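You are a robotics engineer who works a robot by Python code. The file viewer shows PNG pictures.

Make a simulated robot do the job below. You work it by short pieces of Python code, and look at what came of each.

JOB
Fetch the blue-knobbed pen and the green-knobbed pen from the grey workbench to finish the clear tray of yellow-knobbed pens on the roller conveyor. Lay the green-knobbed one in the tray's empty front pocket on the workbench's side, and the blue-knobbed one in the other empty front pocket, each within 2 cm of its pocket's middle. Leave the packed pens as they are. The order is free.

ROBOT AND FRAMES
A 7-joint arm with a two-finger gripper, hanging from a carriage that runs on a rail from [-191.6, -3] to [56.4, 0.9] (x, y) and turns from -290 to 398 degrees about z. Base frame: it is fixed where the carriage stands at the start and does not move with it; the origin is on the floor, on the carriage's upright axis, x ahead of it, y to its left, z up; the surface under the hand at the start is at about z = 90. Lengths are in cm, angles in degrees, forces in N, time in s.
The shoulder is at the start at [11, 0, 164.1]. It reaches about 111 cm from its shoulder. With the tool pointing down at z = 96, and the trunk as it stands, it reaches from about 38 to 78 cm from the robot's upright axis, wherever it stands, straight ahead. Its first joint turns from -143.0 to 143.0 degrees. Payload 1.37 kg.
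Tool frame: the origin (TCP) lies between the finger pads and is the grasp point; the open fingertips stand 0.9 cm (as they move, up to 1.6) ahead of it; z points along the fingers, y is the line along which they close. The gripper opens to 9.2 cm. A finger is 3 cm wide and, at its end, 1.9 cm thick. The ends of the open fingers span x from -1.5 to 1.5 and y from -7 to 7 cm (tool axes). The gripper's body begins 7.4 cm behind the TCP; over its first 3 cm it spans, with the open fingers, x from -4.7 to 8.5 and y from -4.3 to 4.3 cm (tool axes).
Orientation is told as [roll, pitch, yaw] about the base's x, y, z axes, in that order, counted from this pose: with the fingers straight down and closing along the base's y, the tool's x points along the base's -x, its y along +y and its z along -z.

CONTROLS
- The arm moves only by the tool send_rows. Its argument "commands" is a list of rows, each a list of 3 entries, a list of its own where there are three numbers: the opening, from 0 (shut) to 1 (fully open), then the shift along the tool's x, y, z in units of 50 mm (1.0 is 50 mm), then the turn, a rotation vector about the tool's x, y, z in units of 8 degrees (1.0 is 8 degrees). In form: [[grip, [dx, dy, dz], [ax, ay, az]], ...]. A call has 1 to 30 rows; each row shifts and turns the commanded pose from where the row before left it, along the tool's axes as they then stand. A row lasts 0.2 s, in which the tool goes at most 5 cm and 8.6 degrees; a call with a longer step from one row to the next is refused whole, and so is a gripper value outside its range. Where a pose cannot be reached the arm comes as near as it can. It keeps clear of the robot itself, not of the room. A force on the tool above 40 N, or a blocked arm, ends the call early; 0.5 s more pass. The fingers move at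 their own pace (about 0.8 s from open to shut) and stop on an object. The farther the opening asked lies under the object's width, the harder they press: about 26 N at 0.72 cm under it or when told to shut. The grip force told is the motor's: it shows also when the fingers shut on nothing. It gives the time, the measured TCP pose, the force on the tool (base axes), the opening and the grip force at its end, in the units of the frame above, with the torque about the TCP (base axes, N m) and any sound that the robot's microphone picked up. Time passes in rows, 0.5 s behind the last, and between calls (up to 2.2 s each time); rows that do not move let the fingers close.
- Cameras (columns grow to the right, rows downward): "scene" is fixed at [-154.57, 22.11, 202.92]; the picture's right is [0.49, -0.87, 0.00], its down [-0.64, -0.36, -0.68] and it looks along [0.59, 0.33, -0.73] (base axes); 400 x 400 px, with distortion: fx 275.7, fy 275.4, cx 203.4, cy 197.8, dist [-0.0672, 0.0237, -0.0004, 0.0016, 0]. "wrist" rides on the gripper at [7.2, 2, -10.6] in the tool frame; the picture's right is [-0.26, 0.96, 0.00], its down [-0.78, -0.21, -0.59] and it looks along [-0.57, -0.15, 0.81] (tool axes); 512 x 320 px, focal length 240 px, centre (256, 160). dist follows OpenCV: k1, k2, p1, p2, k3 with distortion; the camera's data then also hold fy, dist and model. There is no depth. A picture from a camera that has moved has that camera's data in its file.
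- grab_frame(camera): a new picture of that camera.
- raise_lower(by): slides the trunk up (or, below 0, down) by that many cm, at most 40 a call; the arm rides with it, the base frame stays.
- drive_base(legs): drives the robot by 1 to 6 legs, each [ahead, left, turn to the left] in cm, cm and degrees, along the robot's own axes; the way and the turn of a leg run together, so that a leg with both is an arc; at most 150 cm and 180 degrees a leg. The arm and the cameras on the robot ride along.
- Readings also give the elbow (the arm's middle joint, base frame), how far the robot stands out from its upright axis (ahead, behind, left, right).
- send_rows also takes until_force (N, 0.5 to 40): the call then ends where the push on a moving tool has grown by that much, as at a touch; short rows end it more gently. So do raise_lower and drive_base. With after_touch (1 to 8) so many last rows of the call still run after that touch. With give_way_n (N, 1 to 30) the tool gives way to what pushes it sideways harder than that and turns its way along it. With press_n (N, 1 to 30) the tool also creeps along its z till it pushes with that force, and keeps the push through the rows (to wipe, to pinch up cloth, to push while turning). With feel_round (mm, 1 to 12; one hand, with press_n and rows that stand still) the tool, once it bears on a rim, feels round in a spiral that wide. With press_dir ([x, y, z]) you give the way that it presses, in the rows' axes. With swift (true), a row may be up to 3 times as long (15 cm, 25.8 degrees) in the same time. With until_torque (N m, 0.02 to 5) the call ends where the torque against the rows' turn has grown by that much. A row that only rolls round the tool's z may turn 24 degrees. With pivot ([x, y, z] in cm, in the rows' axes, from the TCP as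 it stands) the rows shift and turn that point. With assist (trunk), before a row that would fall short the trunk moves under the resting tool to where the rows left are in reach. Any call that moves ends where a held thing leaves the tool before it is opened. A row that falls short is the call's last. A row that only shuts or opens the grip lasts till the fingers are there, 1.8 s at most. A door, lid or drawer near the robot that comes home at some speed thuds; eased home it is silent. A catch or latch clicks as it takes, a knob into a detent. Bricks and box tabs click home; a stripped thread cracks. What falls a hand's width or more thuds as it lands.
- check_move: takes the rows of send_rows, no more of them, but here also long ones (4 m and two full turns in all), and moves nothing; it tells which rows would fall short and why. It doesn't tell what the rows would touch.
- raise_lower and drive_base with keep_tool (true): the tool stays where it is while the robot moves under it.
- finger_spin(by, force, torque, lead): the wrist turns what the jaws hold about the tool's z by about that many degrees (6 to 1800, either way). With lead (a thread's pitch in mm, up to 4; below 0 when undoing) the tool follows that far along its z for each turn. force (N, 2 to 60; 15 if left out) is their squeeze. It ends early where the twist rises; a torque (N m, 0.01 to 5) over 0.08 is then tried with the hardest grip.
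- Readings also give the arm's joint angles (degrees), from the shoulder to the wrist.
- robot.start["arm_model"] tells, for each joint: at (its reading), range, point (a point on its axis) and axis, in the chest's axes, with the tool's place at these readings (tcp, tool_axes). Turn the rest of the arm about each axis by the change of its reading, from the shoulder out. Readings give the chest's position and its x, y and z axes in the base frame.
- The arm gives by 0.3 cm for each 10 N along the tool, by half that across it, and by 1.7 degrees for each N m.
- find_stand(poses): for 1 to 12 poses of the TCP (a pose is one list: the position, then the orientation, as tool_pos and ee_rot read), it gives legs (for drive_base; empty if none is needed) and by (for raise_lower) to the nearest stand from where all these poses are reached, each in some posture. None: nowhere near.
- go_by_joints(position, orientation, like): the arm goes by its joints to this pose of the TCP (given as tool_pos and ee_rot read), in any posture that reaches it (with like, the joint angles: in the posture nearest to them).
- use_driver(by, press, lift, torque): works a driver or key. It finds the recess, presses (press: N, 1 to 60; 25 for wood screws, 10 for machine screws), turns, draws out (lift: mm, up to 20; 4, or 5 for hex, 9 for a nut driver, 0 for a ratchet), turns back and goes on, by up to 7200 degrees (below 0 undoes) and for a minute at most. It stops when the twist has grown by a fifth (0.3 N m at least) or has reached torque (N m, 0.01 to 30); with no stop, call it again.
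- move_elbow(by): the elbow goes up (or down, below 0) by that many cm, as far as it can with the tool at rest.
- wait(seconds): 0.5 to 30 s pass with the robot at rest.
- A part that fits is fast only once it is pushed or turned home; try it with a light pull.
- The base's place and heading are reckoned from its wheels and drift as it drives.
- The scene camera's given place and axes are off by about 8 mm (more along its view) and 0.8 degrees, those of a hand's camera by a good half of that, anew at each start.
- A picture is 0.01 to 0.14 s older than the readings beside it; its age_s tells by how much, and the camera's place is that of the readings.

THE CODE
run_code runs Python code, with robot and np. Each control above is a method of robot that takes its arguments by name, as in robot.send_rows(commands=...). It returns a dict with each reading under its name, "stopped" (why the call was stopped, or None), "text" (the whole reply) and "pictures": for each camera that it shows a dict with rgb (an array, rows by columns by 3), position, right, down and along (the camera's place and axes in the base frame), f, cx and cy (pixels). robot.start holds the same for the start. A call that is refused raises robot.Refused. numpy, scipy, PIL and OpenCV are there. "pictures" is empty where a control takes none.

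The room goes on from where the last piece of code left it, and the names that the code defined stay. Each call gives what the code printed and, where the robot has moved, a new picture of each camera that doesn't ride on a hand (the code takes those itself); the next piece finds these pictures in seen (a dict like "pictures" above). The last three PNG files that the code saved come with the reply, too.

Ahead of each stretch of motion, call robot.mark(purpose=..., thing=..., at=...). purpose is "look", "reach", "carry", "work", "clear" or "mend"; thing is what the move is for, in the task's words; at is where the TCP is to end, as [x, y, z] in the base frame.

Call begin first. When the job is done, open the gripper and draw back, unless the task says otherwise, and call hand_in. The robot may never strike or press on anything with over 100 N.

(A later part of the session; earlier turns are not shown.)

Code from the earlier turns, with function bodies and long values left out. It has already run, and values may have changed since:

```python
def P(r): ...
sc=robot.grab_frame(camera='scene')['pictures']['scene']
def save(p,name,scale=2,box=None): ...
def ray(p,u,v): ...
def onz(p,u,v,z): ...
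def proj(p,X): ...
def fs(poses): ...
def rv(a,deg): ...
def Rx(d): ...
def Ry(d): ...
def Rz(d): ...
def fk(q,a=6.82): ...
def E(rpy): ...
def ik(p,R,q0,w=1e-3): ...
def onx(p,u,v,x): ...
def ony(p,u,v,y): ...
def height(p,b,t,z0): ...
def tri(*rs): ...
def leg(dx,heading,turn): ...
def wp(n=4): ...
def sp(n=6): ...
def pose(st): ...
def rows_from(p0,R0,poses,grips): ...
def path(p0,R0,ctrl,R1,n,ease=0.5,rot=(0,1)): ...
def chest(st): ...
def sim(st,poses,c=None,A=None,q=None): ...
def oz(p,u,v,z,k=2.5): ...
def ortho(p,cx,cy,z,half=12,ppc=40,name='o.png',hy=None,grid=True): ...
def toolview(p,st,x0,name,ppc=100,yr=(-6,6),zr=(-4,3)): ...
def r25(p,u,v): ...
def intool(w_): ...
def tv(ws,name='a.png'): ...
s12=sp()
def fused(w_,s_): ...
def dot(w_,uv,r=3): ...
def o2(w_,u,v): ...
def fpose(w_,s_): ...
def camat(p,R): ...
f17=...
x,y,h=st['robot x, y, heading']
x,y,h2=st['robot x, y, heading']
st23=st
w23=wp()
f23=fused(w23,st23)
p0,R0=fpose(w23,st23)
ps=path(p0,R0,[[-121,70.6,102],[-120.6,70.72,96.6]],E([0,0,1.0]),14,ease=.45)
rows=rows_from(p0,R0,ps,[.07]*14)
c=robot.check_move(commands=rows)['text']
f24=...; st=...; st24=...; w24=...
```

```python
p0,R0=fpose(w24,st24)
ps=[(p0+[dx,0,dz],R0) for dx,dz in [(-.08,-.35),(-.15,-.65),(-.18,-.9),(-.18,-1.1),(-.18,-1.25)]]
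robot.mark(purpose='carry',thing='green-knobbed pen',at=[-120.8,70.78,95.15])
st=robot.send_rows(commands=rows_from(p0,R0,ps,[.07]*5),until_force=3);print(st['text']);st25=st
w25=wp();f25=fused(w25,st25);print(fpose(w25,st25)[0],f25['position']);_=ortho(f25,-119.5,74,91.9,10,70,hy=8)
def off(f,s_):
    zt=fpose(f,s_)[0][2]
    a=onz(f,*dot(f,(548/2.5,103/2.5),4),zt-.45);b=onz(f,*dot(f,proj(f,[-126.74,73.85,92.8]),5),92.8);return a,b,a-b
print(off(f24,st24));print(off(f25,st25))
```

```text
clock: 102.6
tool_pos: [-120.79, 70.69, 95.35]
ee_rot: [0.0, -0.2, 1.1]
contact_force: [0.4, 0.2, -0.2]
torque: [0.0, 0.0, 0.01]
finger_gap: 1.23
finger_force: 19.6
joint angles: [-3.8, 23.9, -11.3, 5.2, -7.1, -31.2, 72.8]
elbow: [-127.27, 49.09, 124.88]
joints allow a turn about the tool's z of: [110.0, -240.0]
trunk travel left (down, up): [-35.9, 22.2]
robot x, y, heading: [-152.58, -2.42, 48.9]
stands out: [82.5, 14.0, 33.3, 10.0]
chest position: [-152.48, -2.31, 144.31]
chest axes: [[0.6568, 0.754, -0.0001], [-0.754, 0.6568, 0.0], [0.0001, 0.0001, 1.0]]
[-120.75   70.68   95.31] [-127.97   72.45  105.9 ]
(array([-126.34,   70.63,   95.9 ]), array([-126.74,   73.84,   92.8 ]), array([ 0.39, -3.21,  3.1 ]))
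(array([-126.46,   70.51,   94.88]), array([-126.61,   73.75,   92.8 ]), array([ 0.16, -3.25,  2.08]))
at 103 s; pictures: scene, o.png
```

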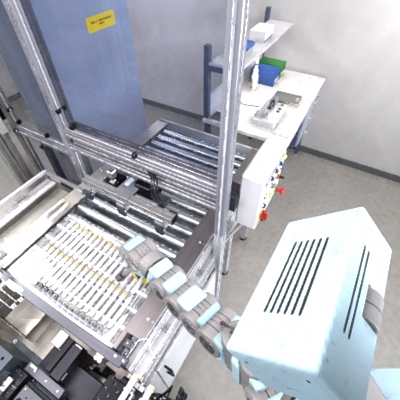

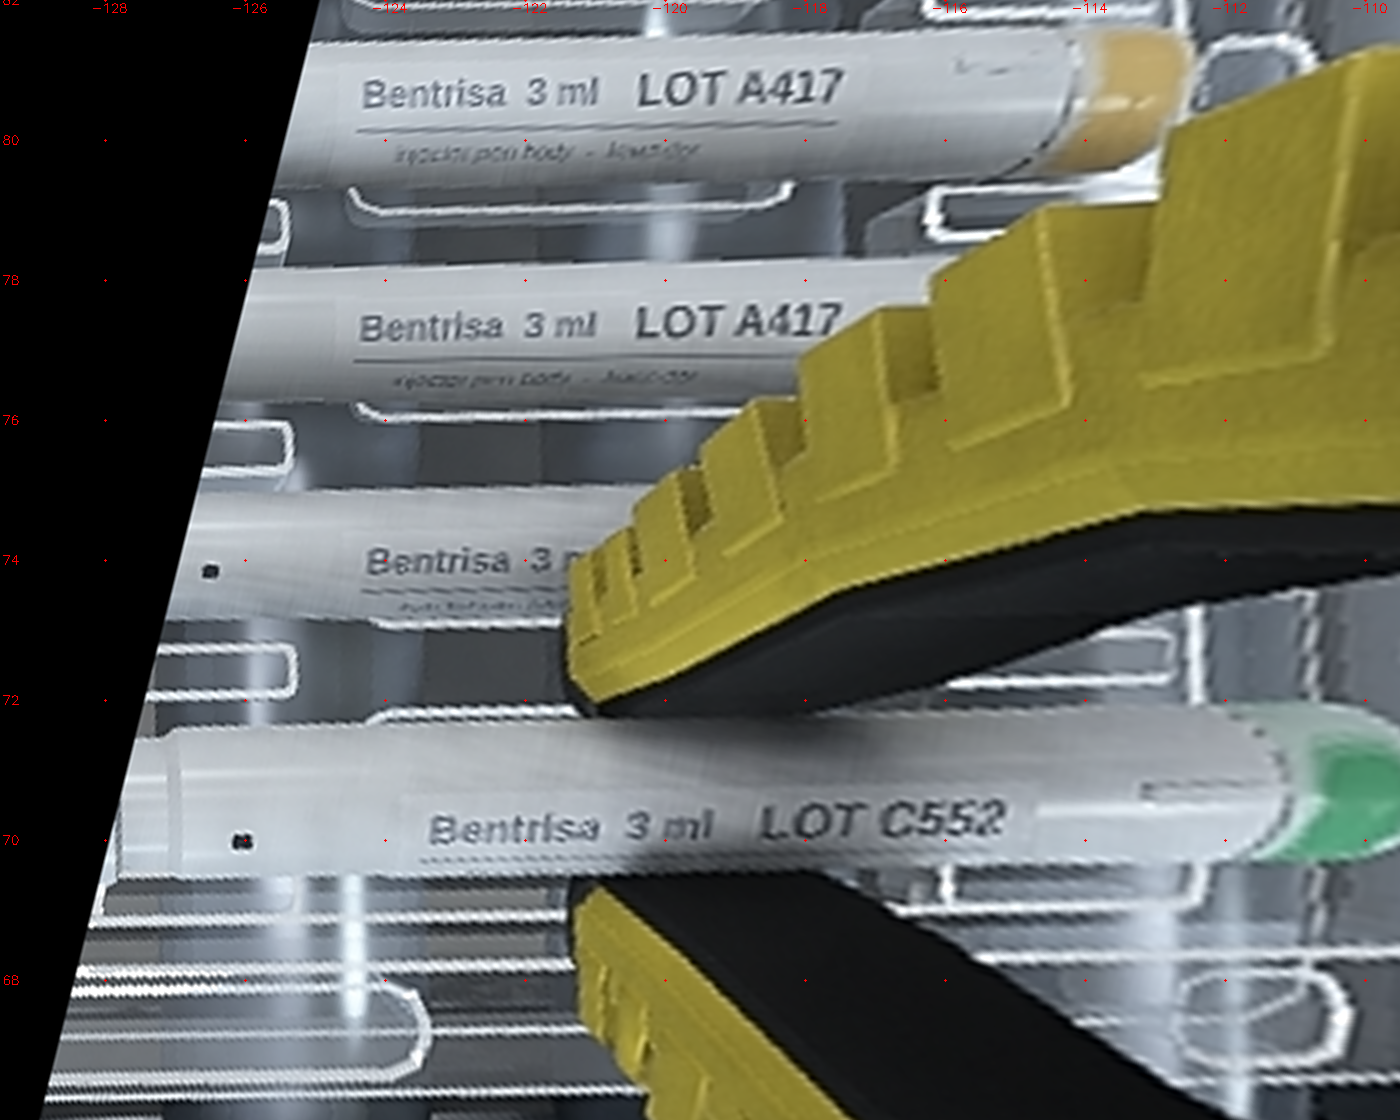

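```python
robot.mark(purpose='clear',thing='green-knobbed pen',at=[-120.77,70.7,95.3])
st=robot.send_rows(commands=[[g,[0,0,0],[0,0,0]] for g in (.13,.18,.22,.26,.30)]);print(st['text']);st26=st
w26=wp();save(w26,'w.png',2.5);f26=fused(w26,st26);_=ortho(f26,-119.5,74,91.9,10,70,hy=8)
```

```text
clock: 104.1
tool_pos: [-120.76, 70.7, 95.36]
ee_rot: [0.0, -0.2, 1.1]
contact_force: [0.8, 0.4, 0.2]
mean force: [0.05, 0.1, -0.19]
torque: [-0.03, 0.04, 0.02]
finger_gap: 2.88
finger_force: 2.7
joint angles: [-3.8, 23.9, -11.3, 5.1, -7.1, -31.2, 72.8]
elbow: [-127.27, 49.09, 124.88]
joints allow a turn about the tool's z of: [110.0, -240.0]
trunk travel left (down, up): [-35.9, 22.2]
robot x, y, heading: [-152.58, -2.42, 48.9]
stands out: [82.5, 14.0, 33.2, 10.0]
chest position: [-152.47, -2.3, 144.31]
chest axes: [[0.6568, 0.754, 0.0], [-0.754, 0.6568, 0.0], [0.0, 0.0, 1.0]]
at 104 s; pictures: scene, w.png, o.png
```

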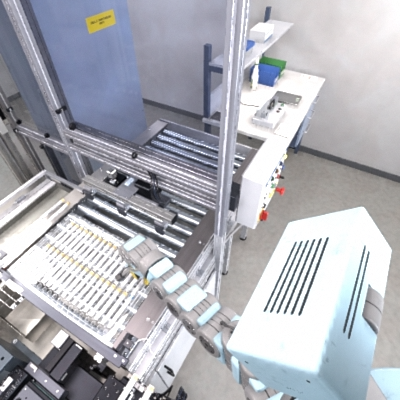

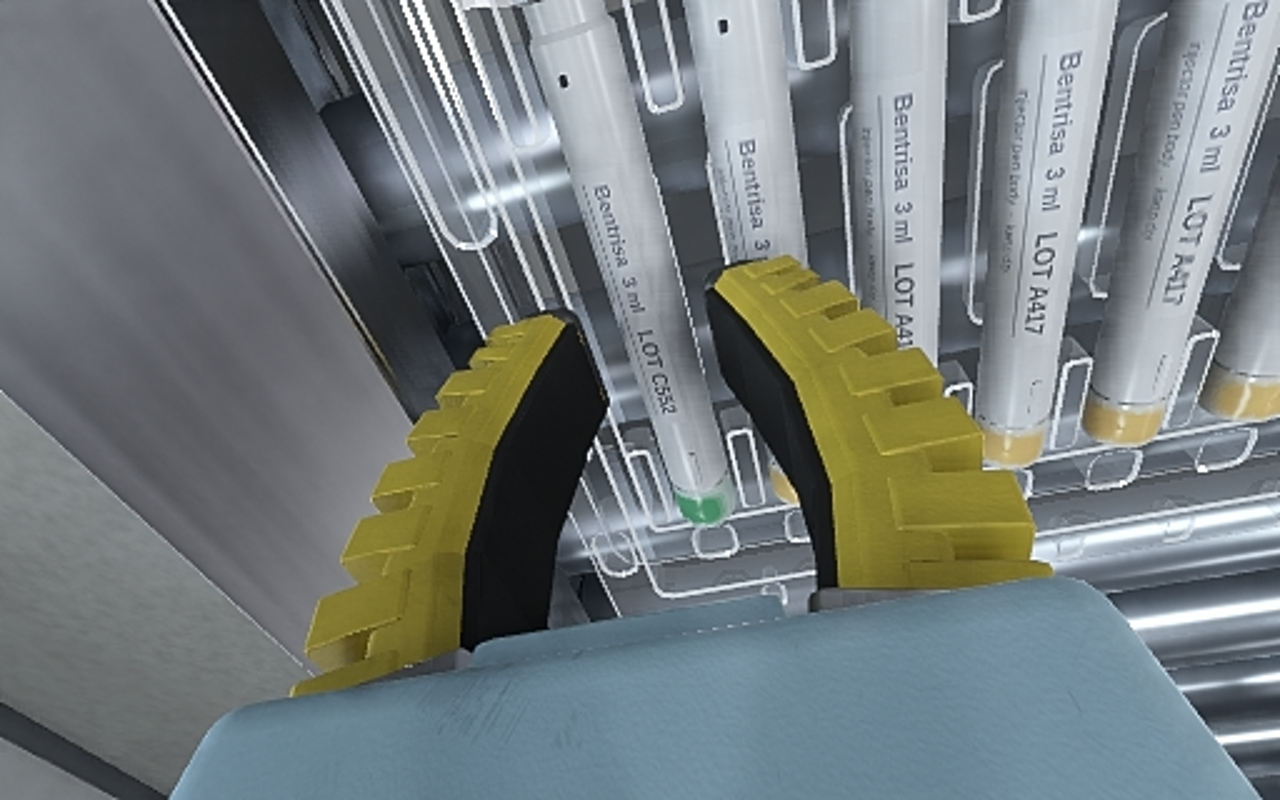

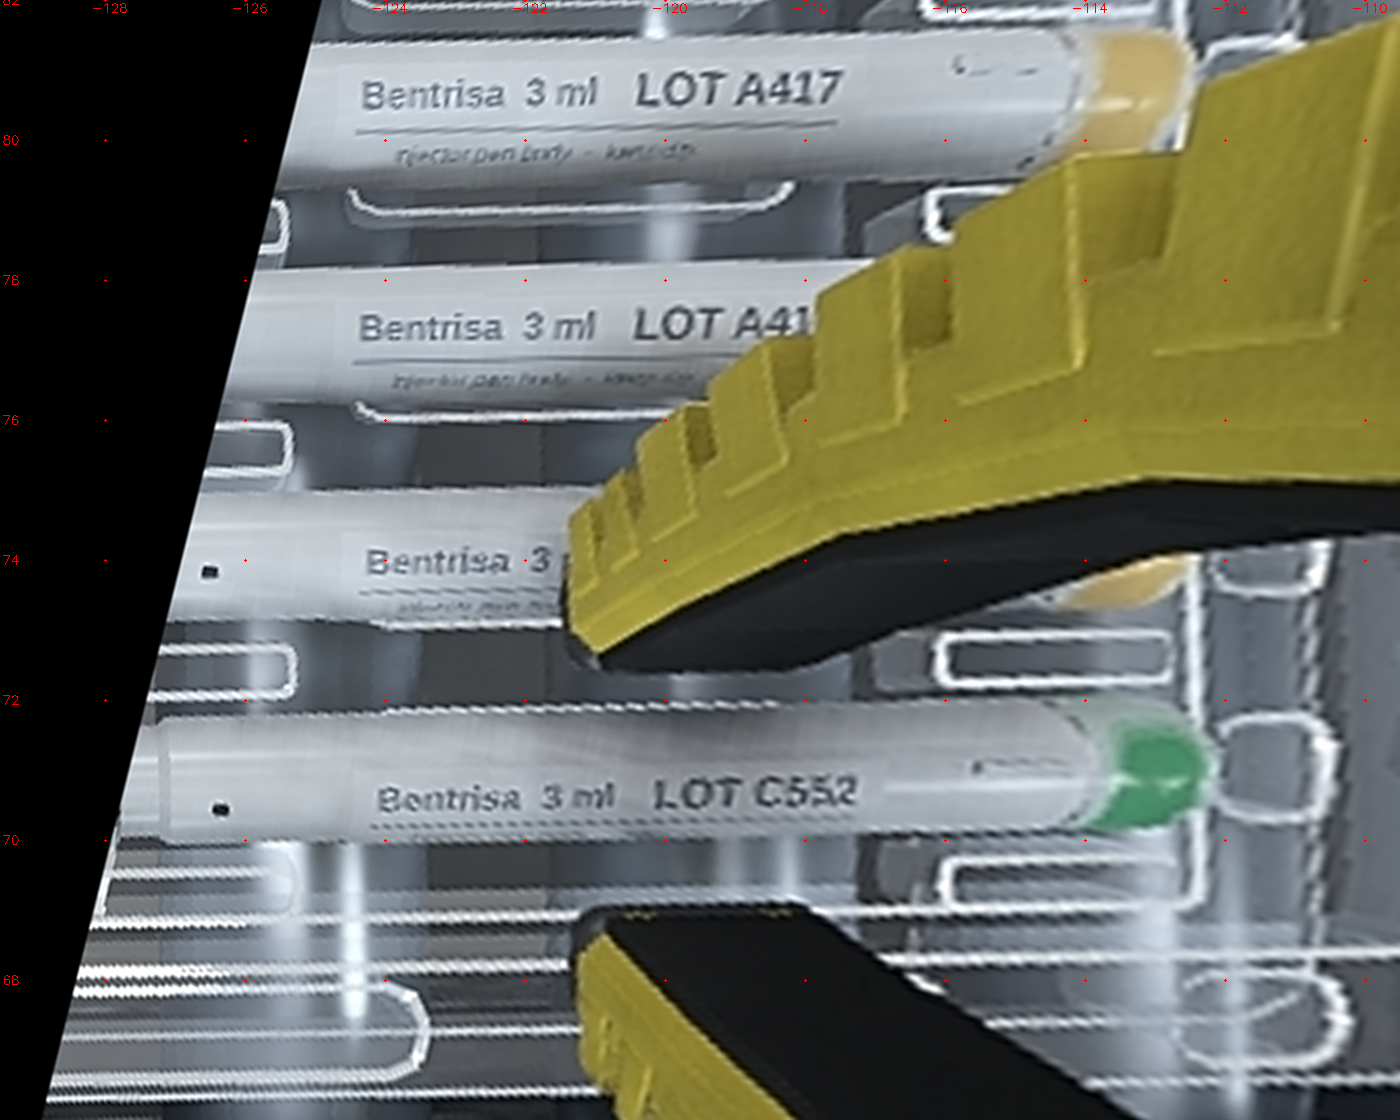

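```python
p0,R0=fpose(w26,st26)
ps=path(p0,R0,[[-120.8,70.7,105],[-123,68.5,113]],R0,7,ease=.7)
rows=rows_from(p0,R0,ps,[.3,.35,.5,.7,.9,1,1]);c=robot.check_move(commands=rows)['text'];print(c)
if 'every row' in c:
    robot.mark(purpose='clear',thing='green-knobbed pen',at=[-123,68.5,113])
    st=robot.send_rows(commands=rows);print(st['text']);st27=st
    w27=wp();save(w27,'w.png',2.5);f27=fused(w27,st27);_=ortho(f27,-121,75,91.9,12,50,hy=10)
    s27=sp();save(np.hstack([s12['rgb'][200:350,20:180],s27['rgb'][200:350,20:180]]),'a.png',5)
```

```text
every row is in reach
clock: 106.2
tool_pos: [-122.88, 68.58, 112.92]
ee_rot: [0.1, 0.1, 0.8]
contact_force: [0.1, 0.7, 0.1]
torque: [0.0, -0.01, -0.01]
finger_gap: 9.19
finger_force: 0.1
joint angles: [23.3, 32.5, -29.7, 1.8, 6.6, -33.6, 85.3]
elbow: [-124.26, 45.82, 140.11]
joints allow a turn about the tool's z of: [90.0, -250.0]
trunk travel left (down, up): [-35.9, 22.2]
robot x, y, heading: [-152.58, -2.42, 48.9]
stands out: [79.7, 14.0, 33.3, 13.9]
chest position: [-152.48, -2.43, 143.87]
chest axes: [[0.6569, 0.7539, -0.0001], [-0.7539, 0.6569, -0.0001], [-0.0001, 0.0001, 1.0]]
at 106 s; pictures: scene, w.png, o.png, a.png
```

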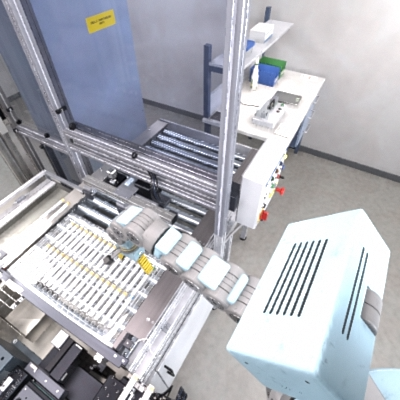

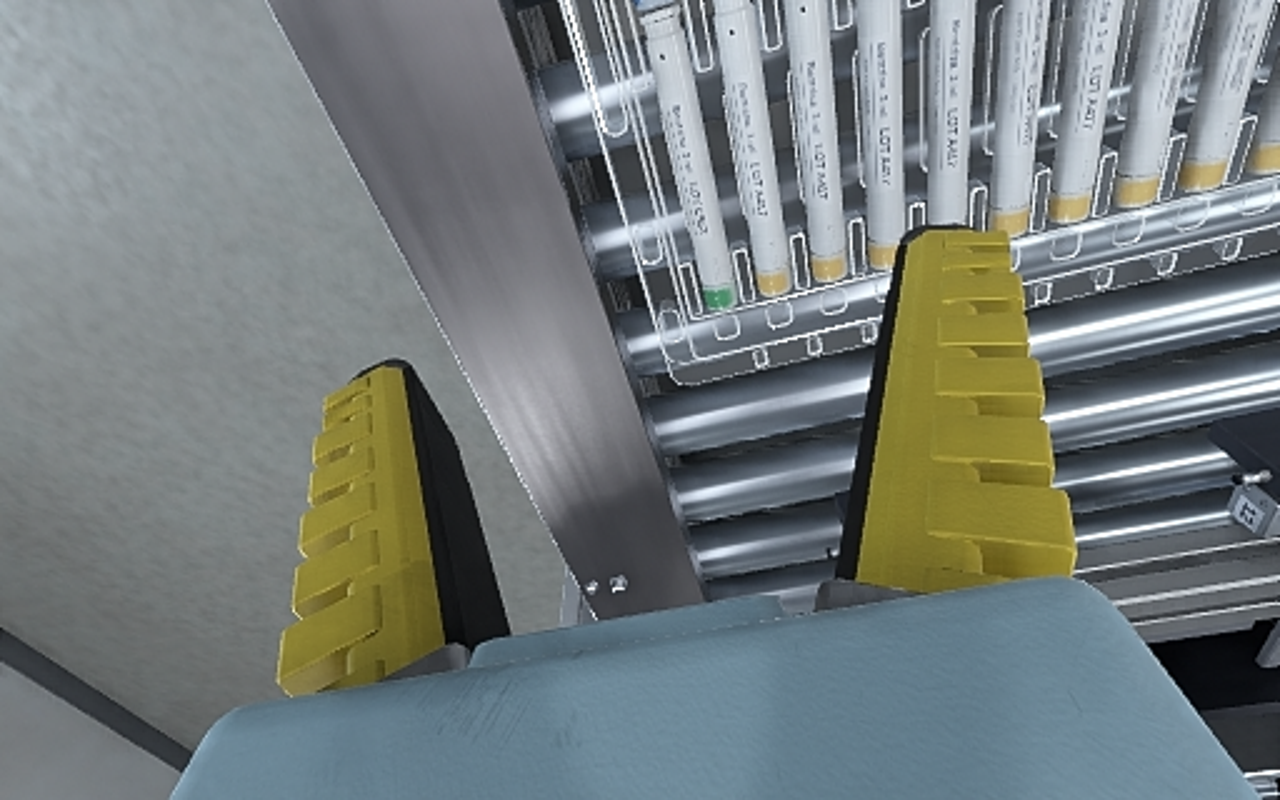

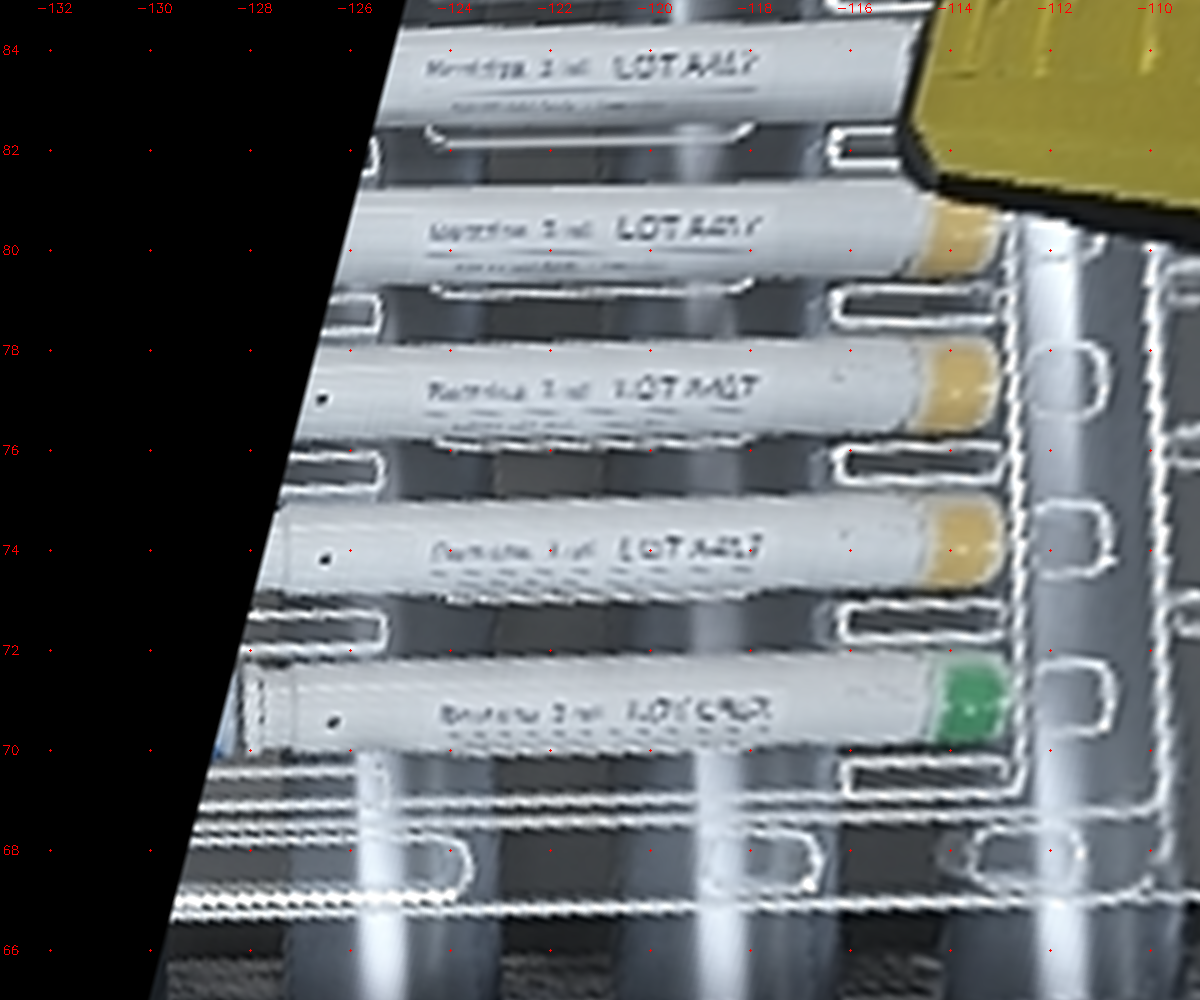

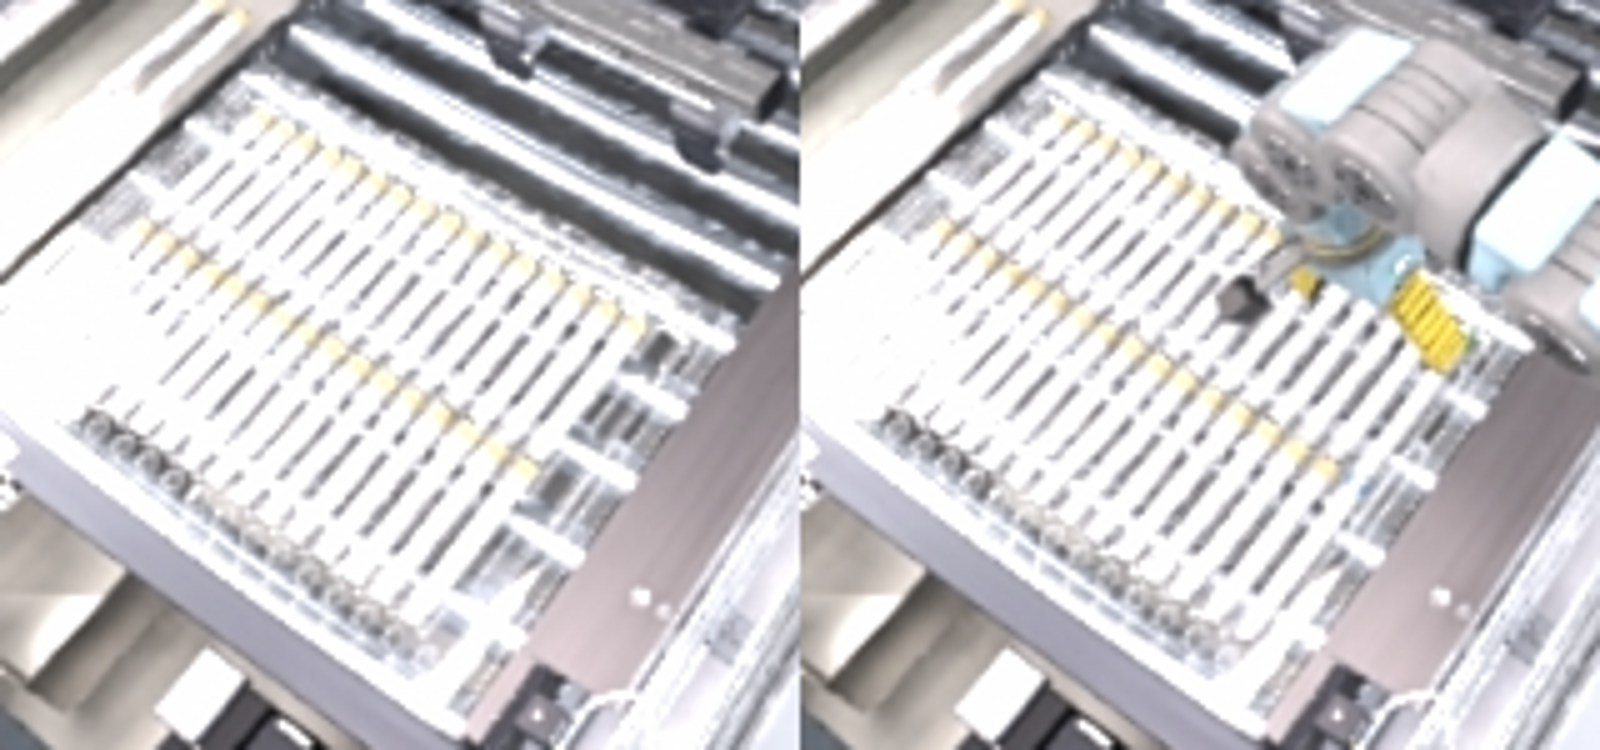

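Request:
hand_in()

```text
Handed in.
```

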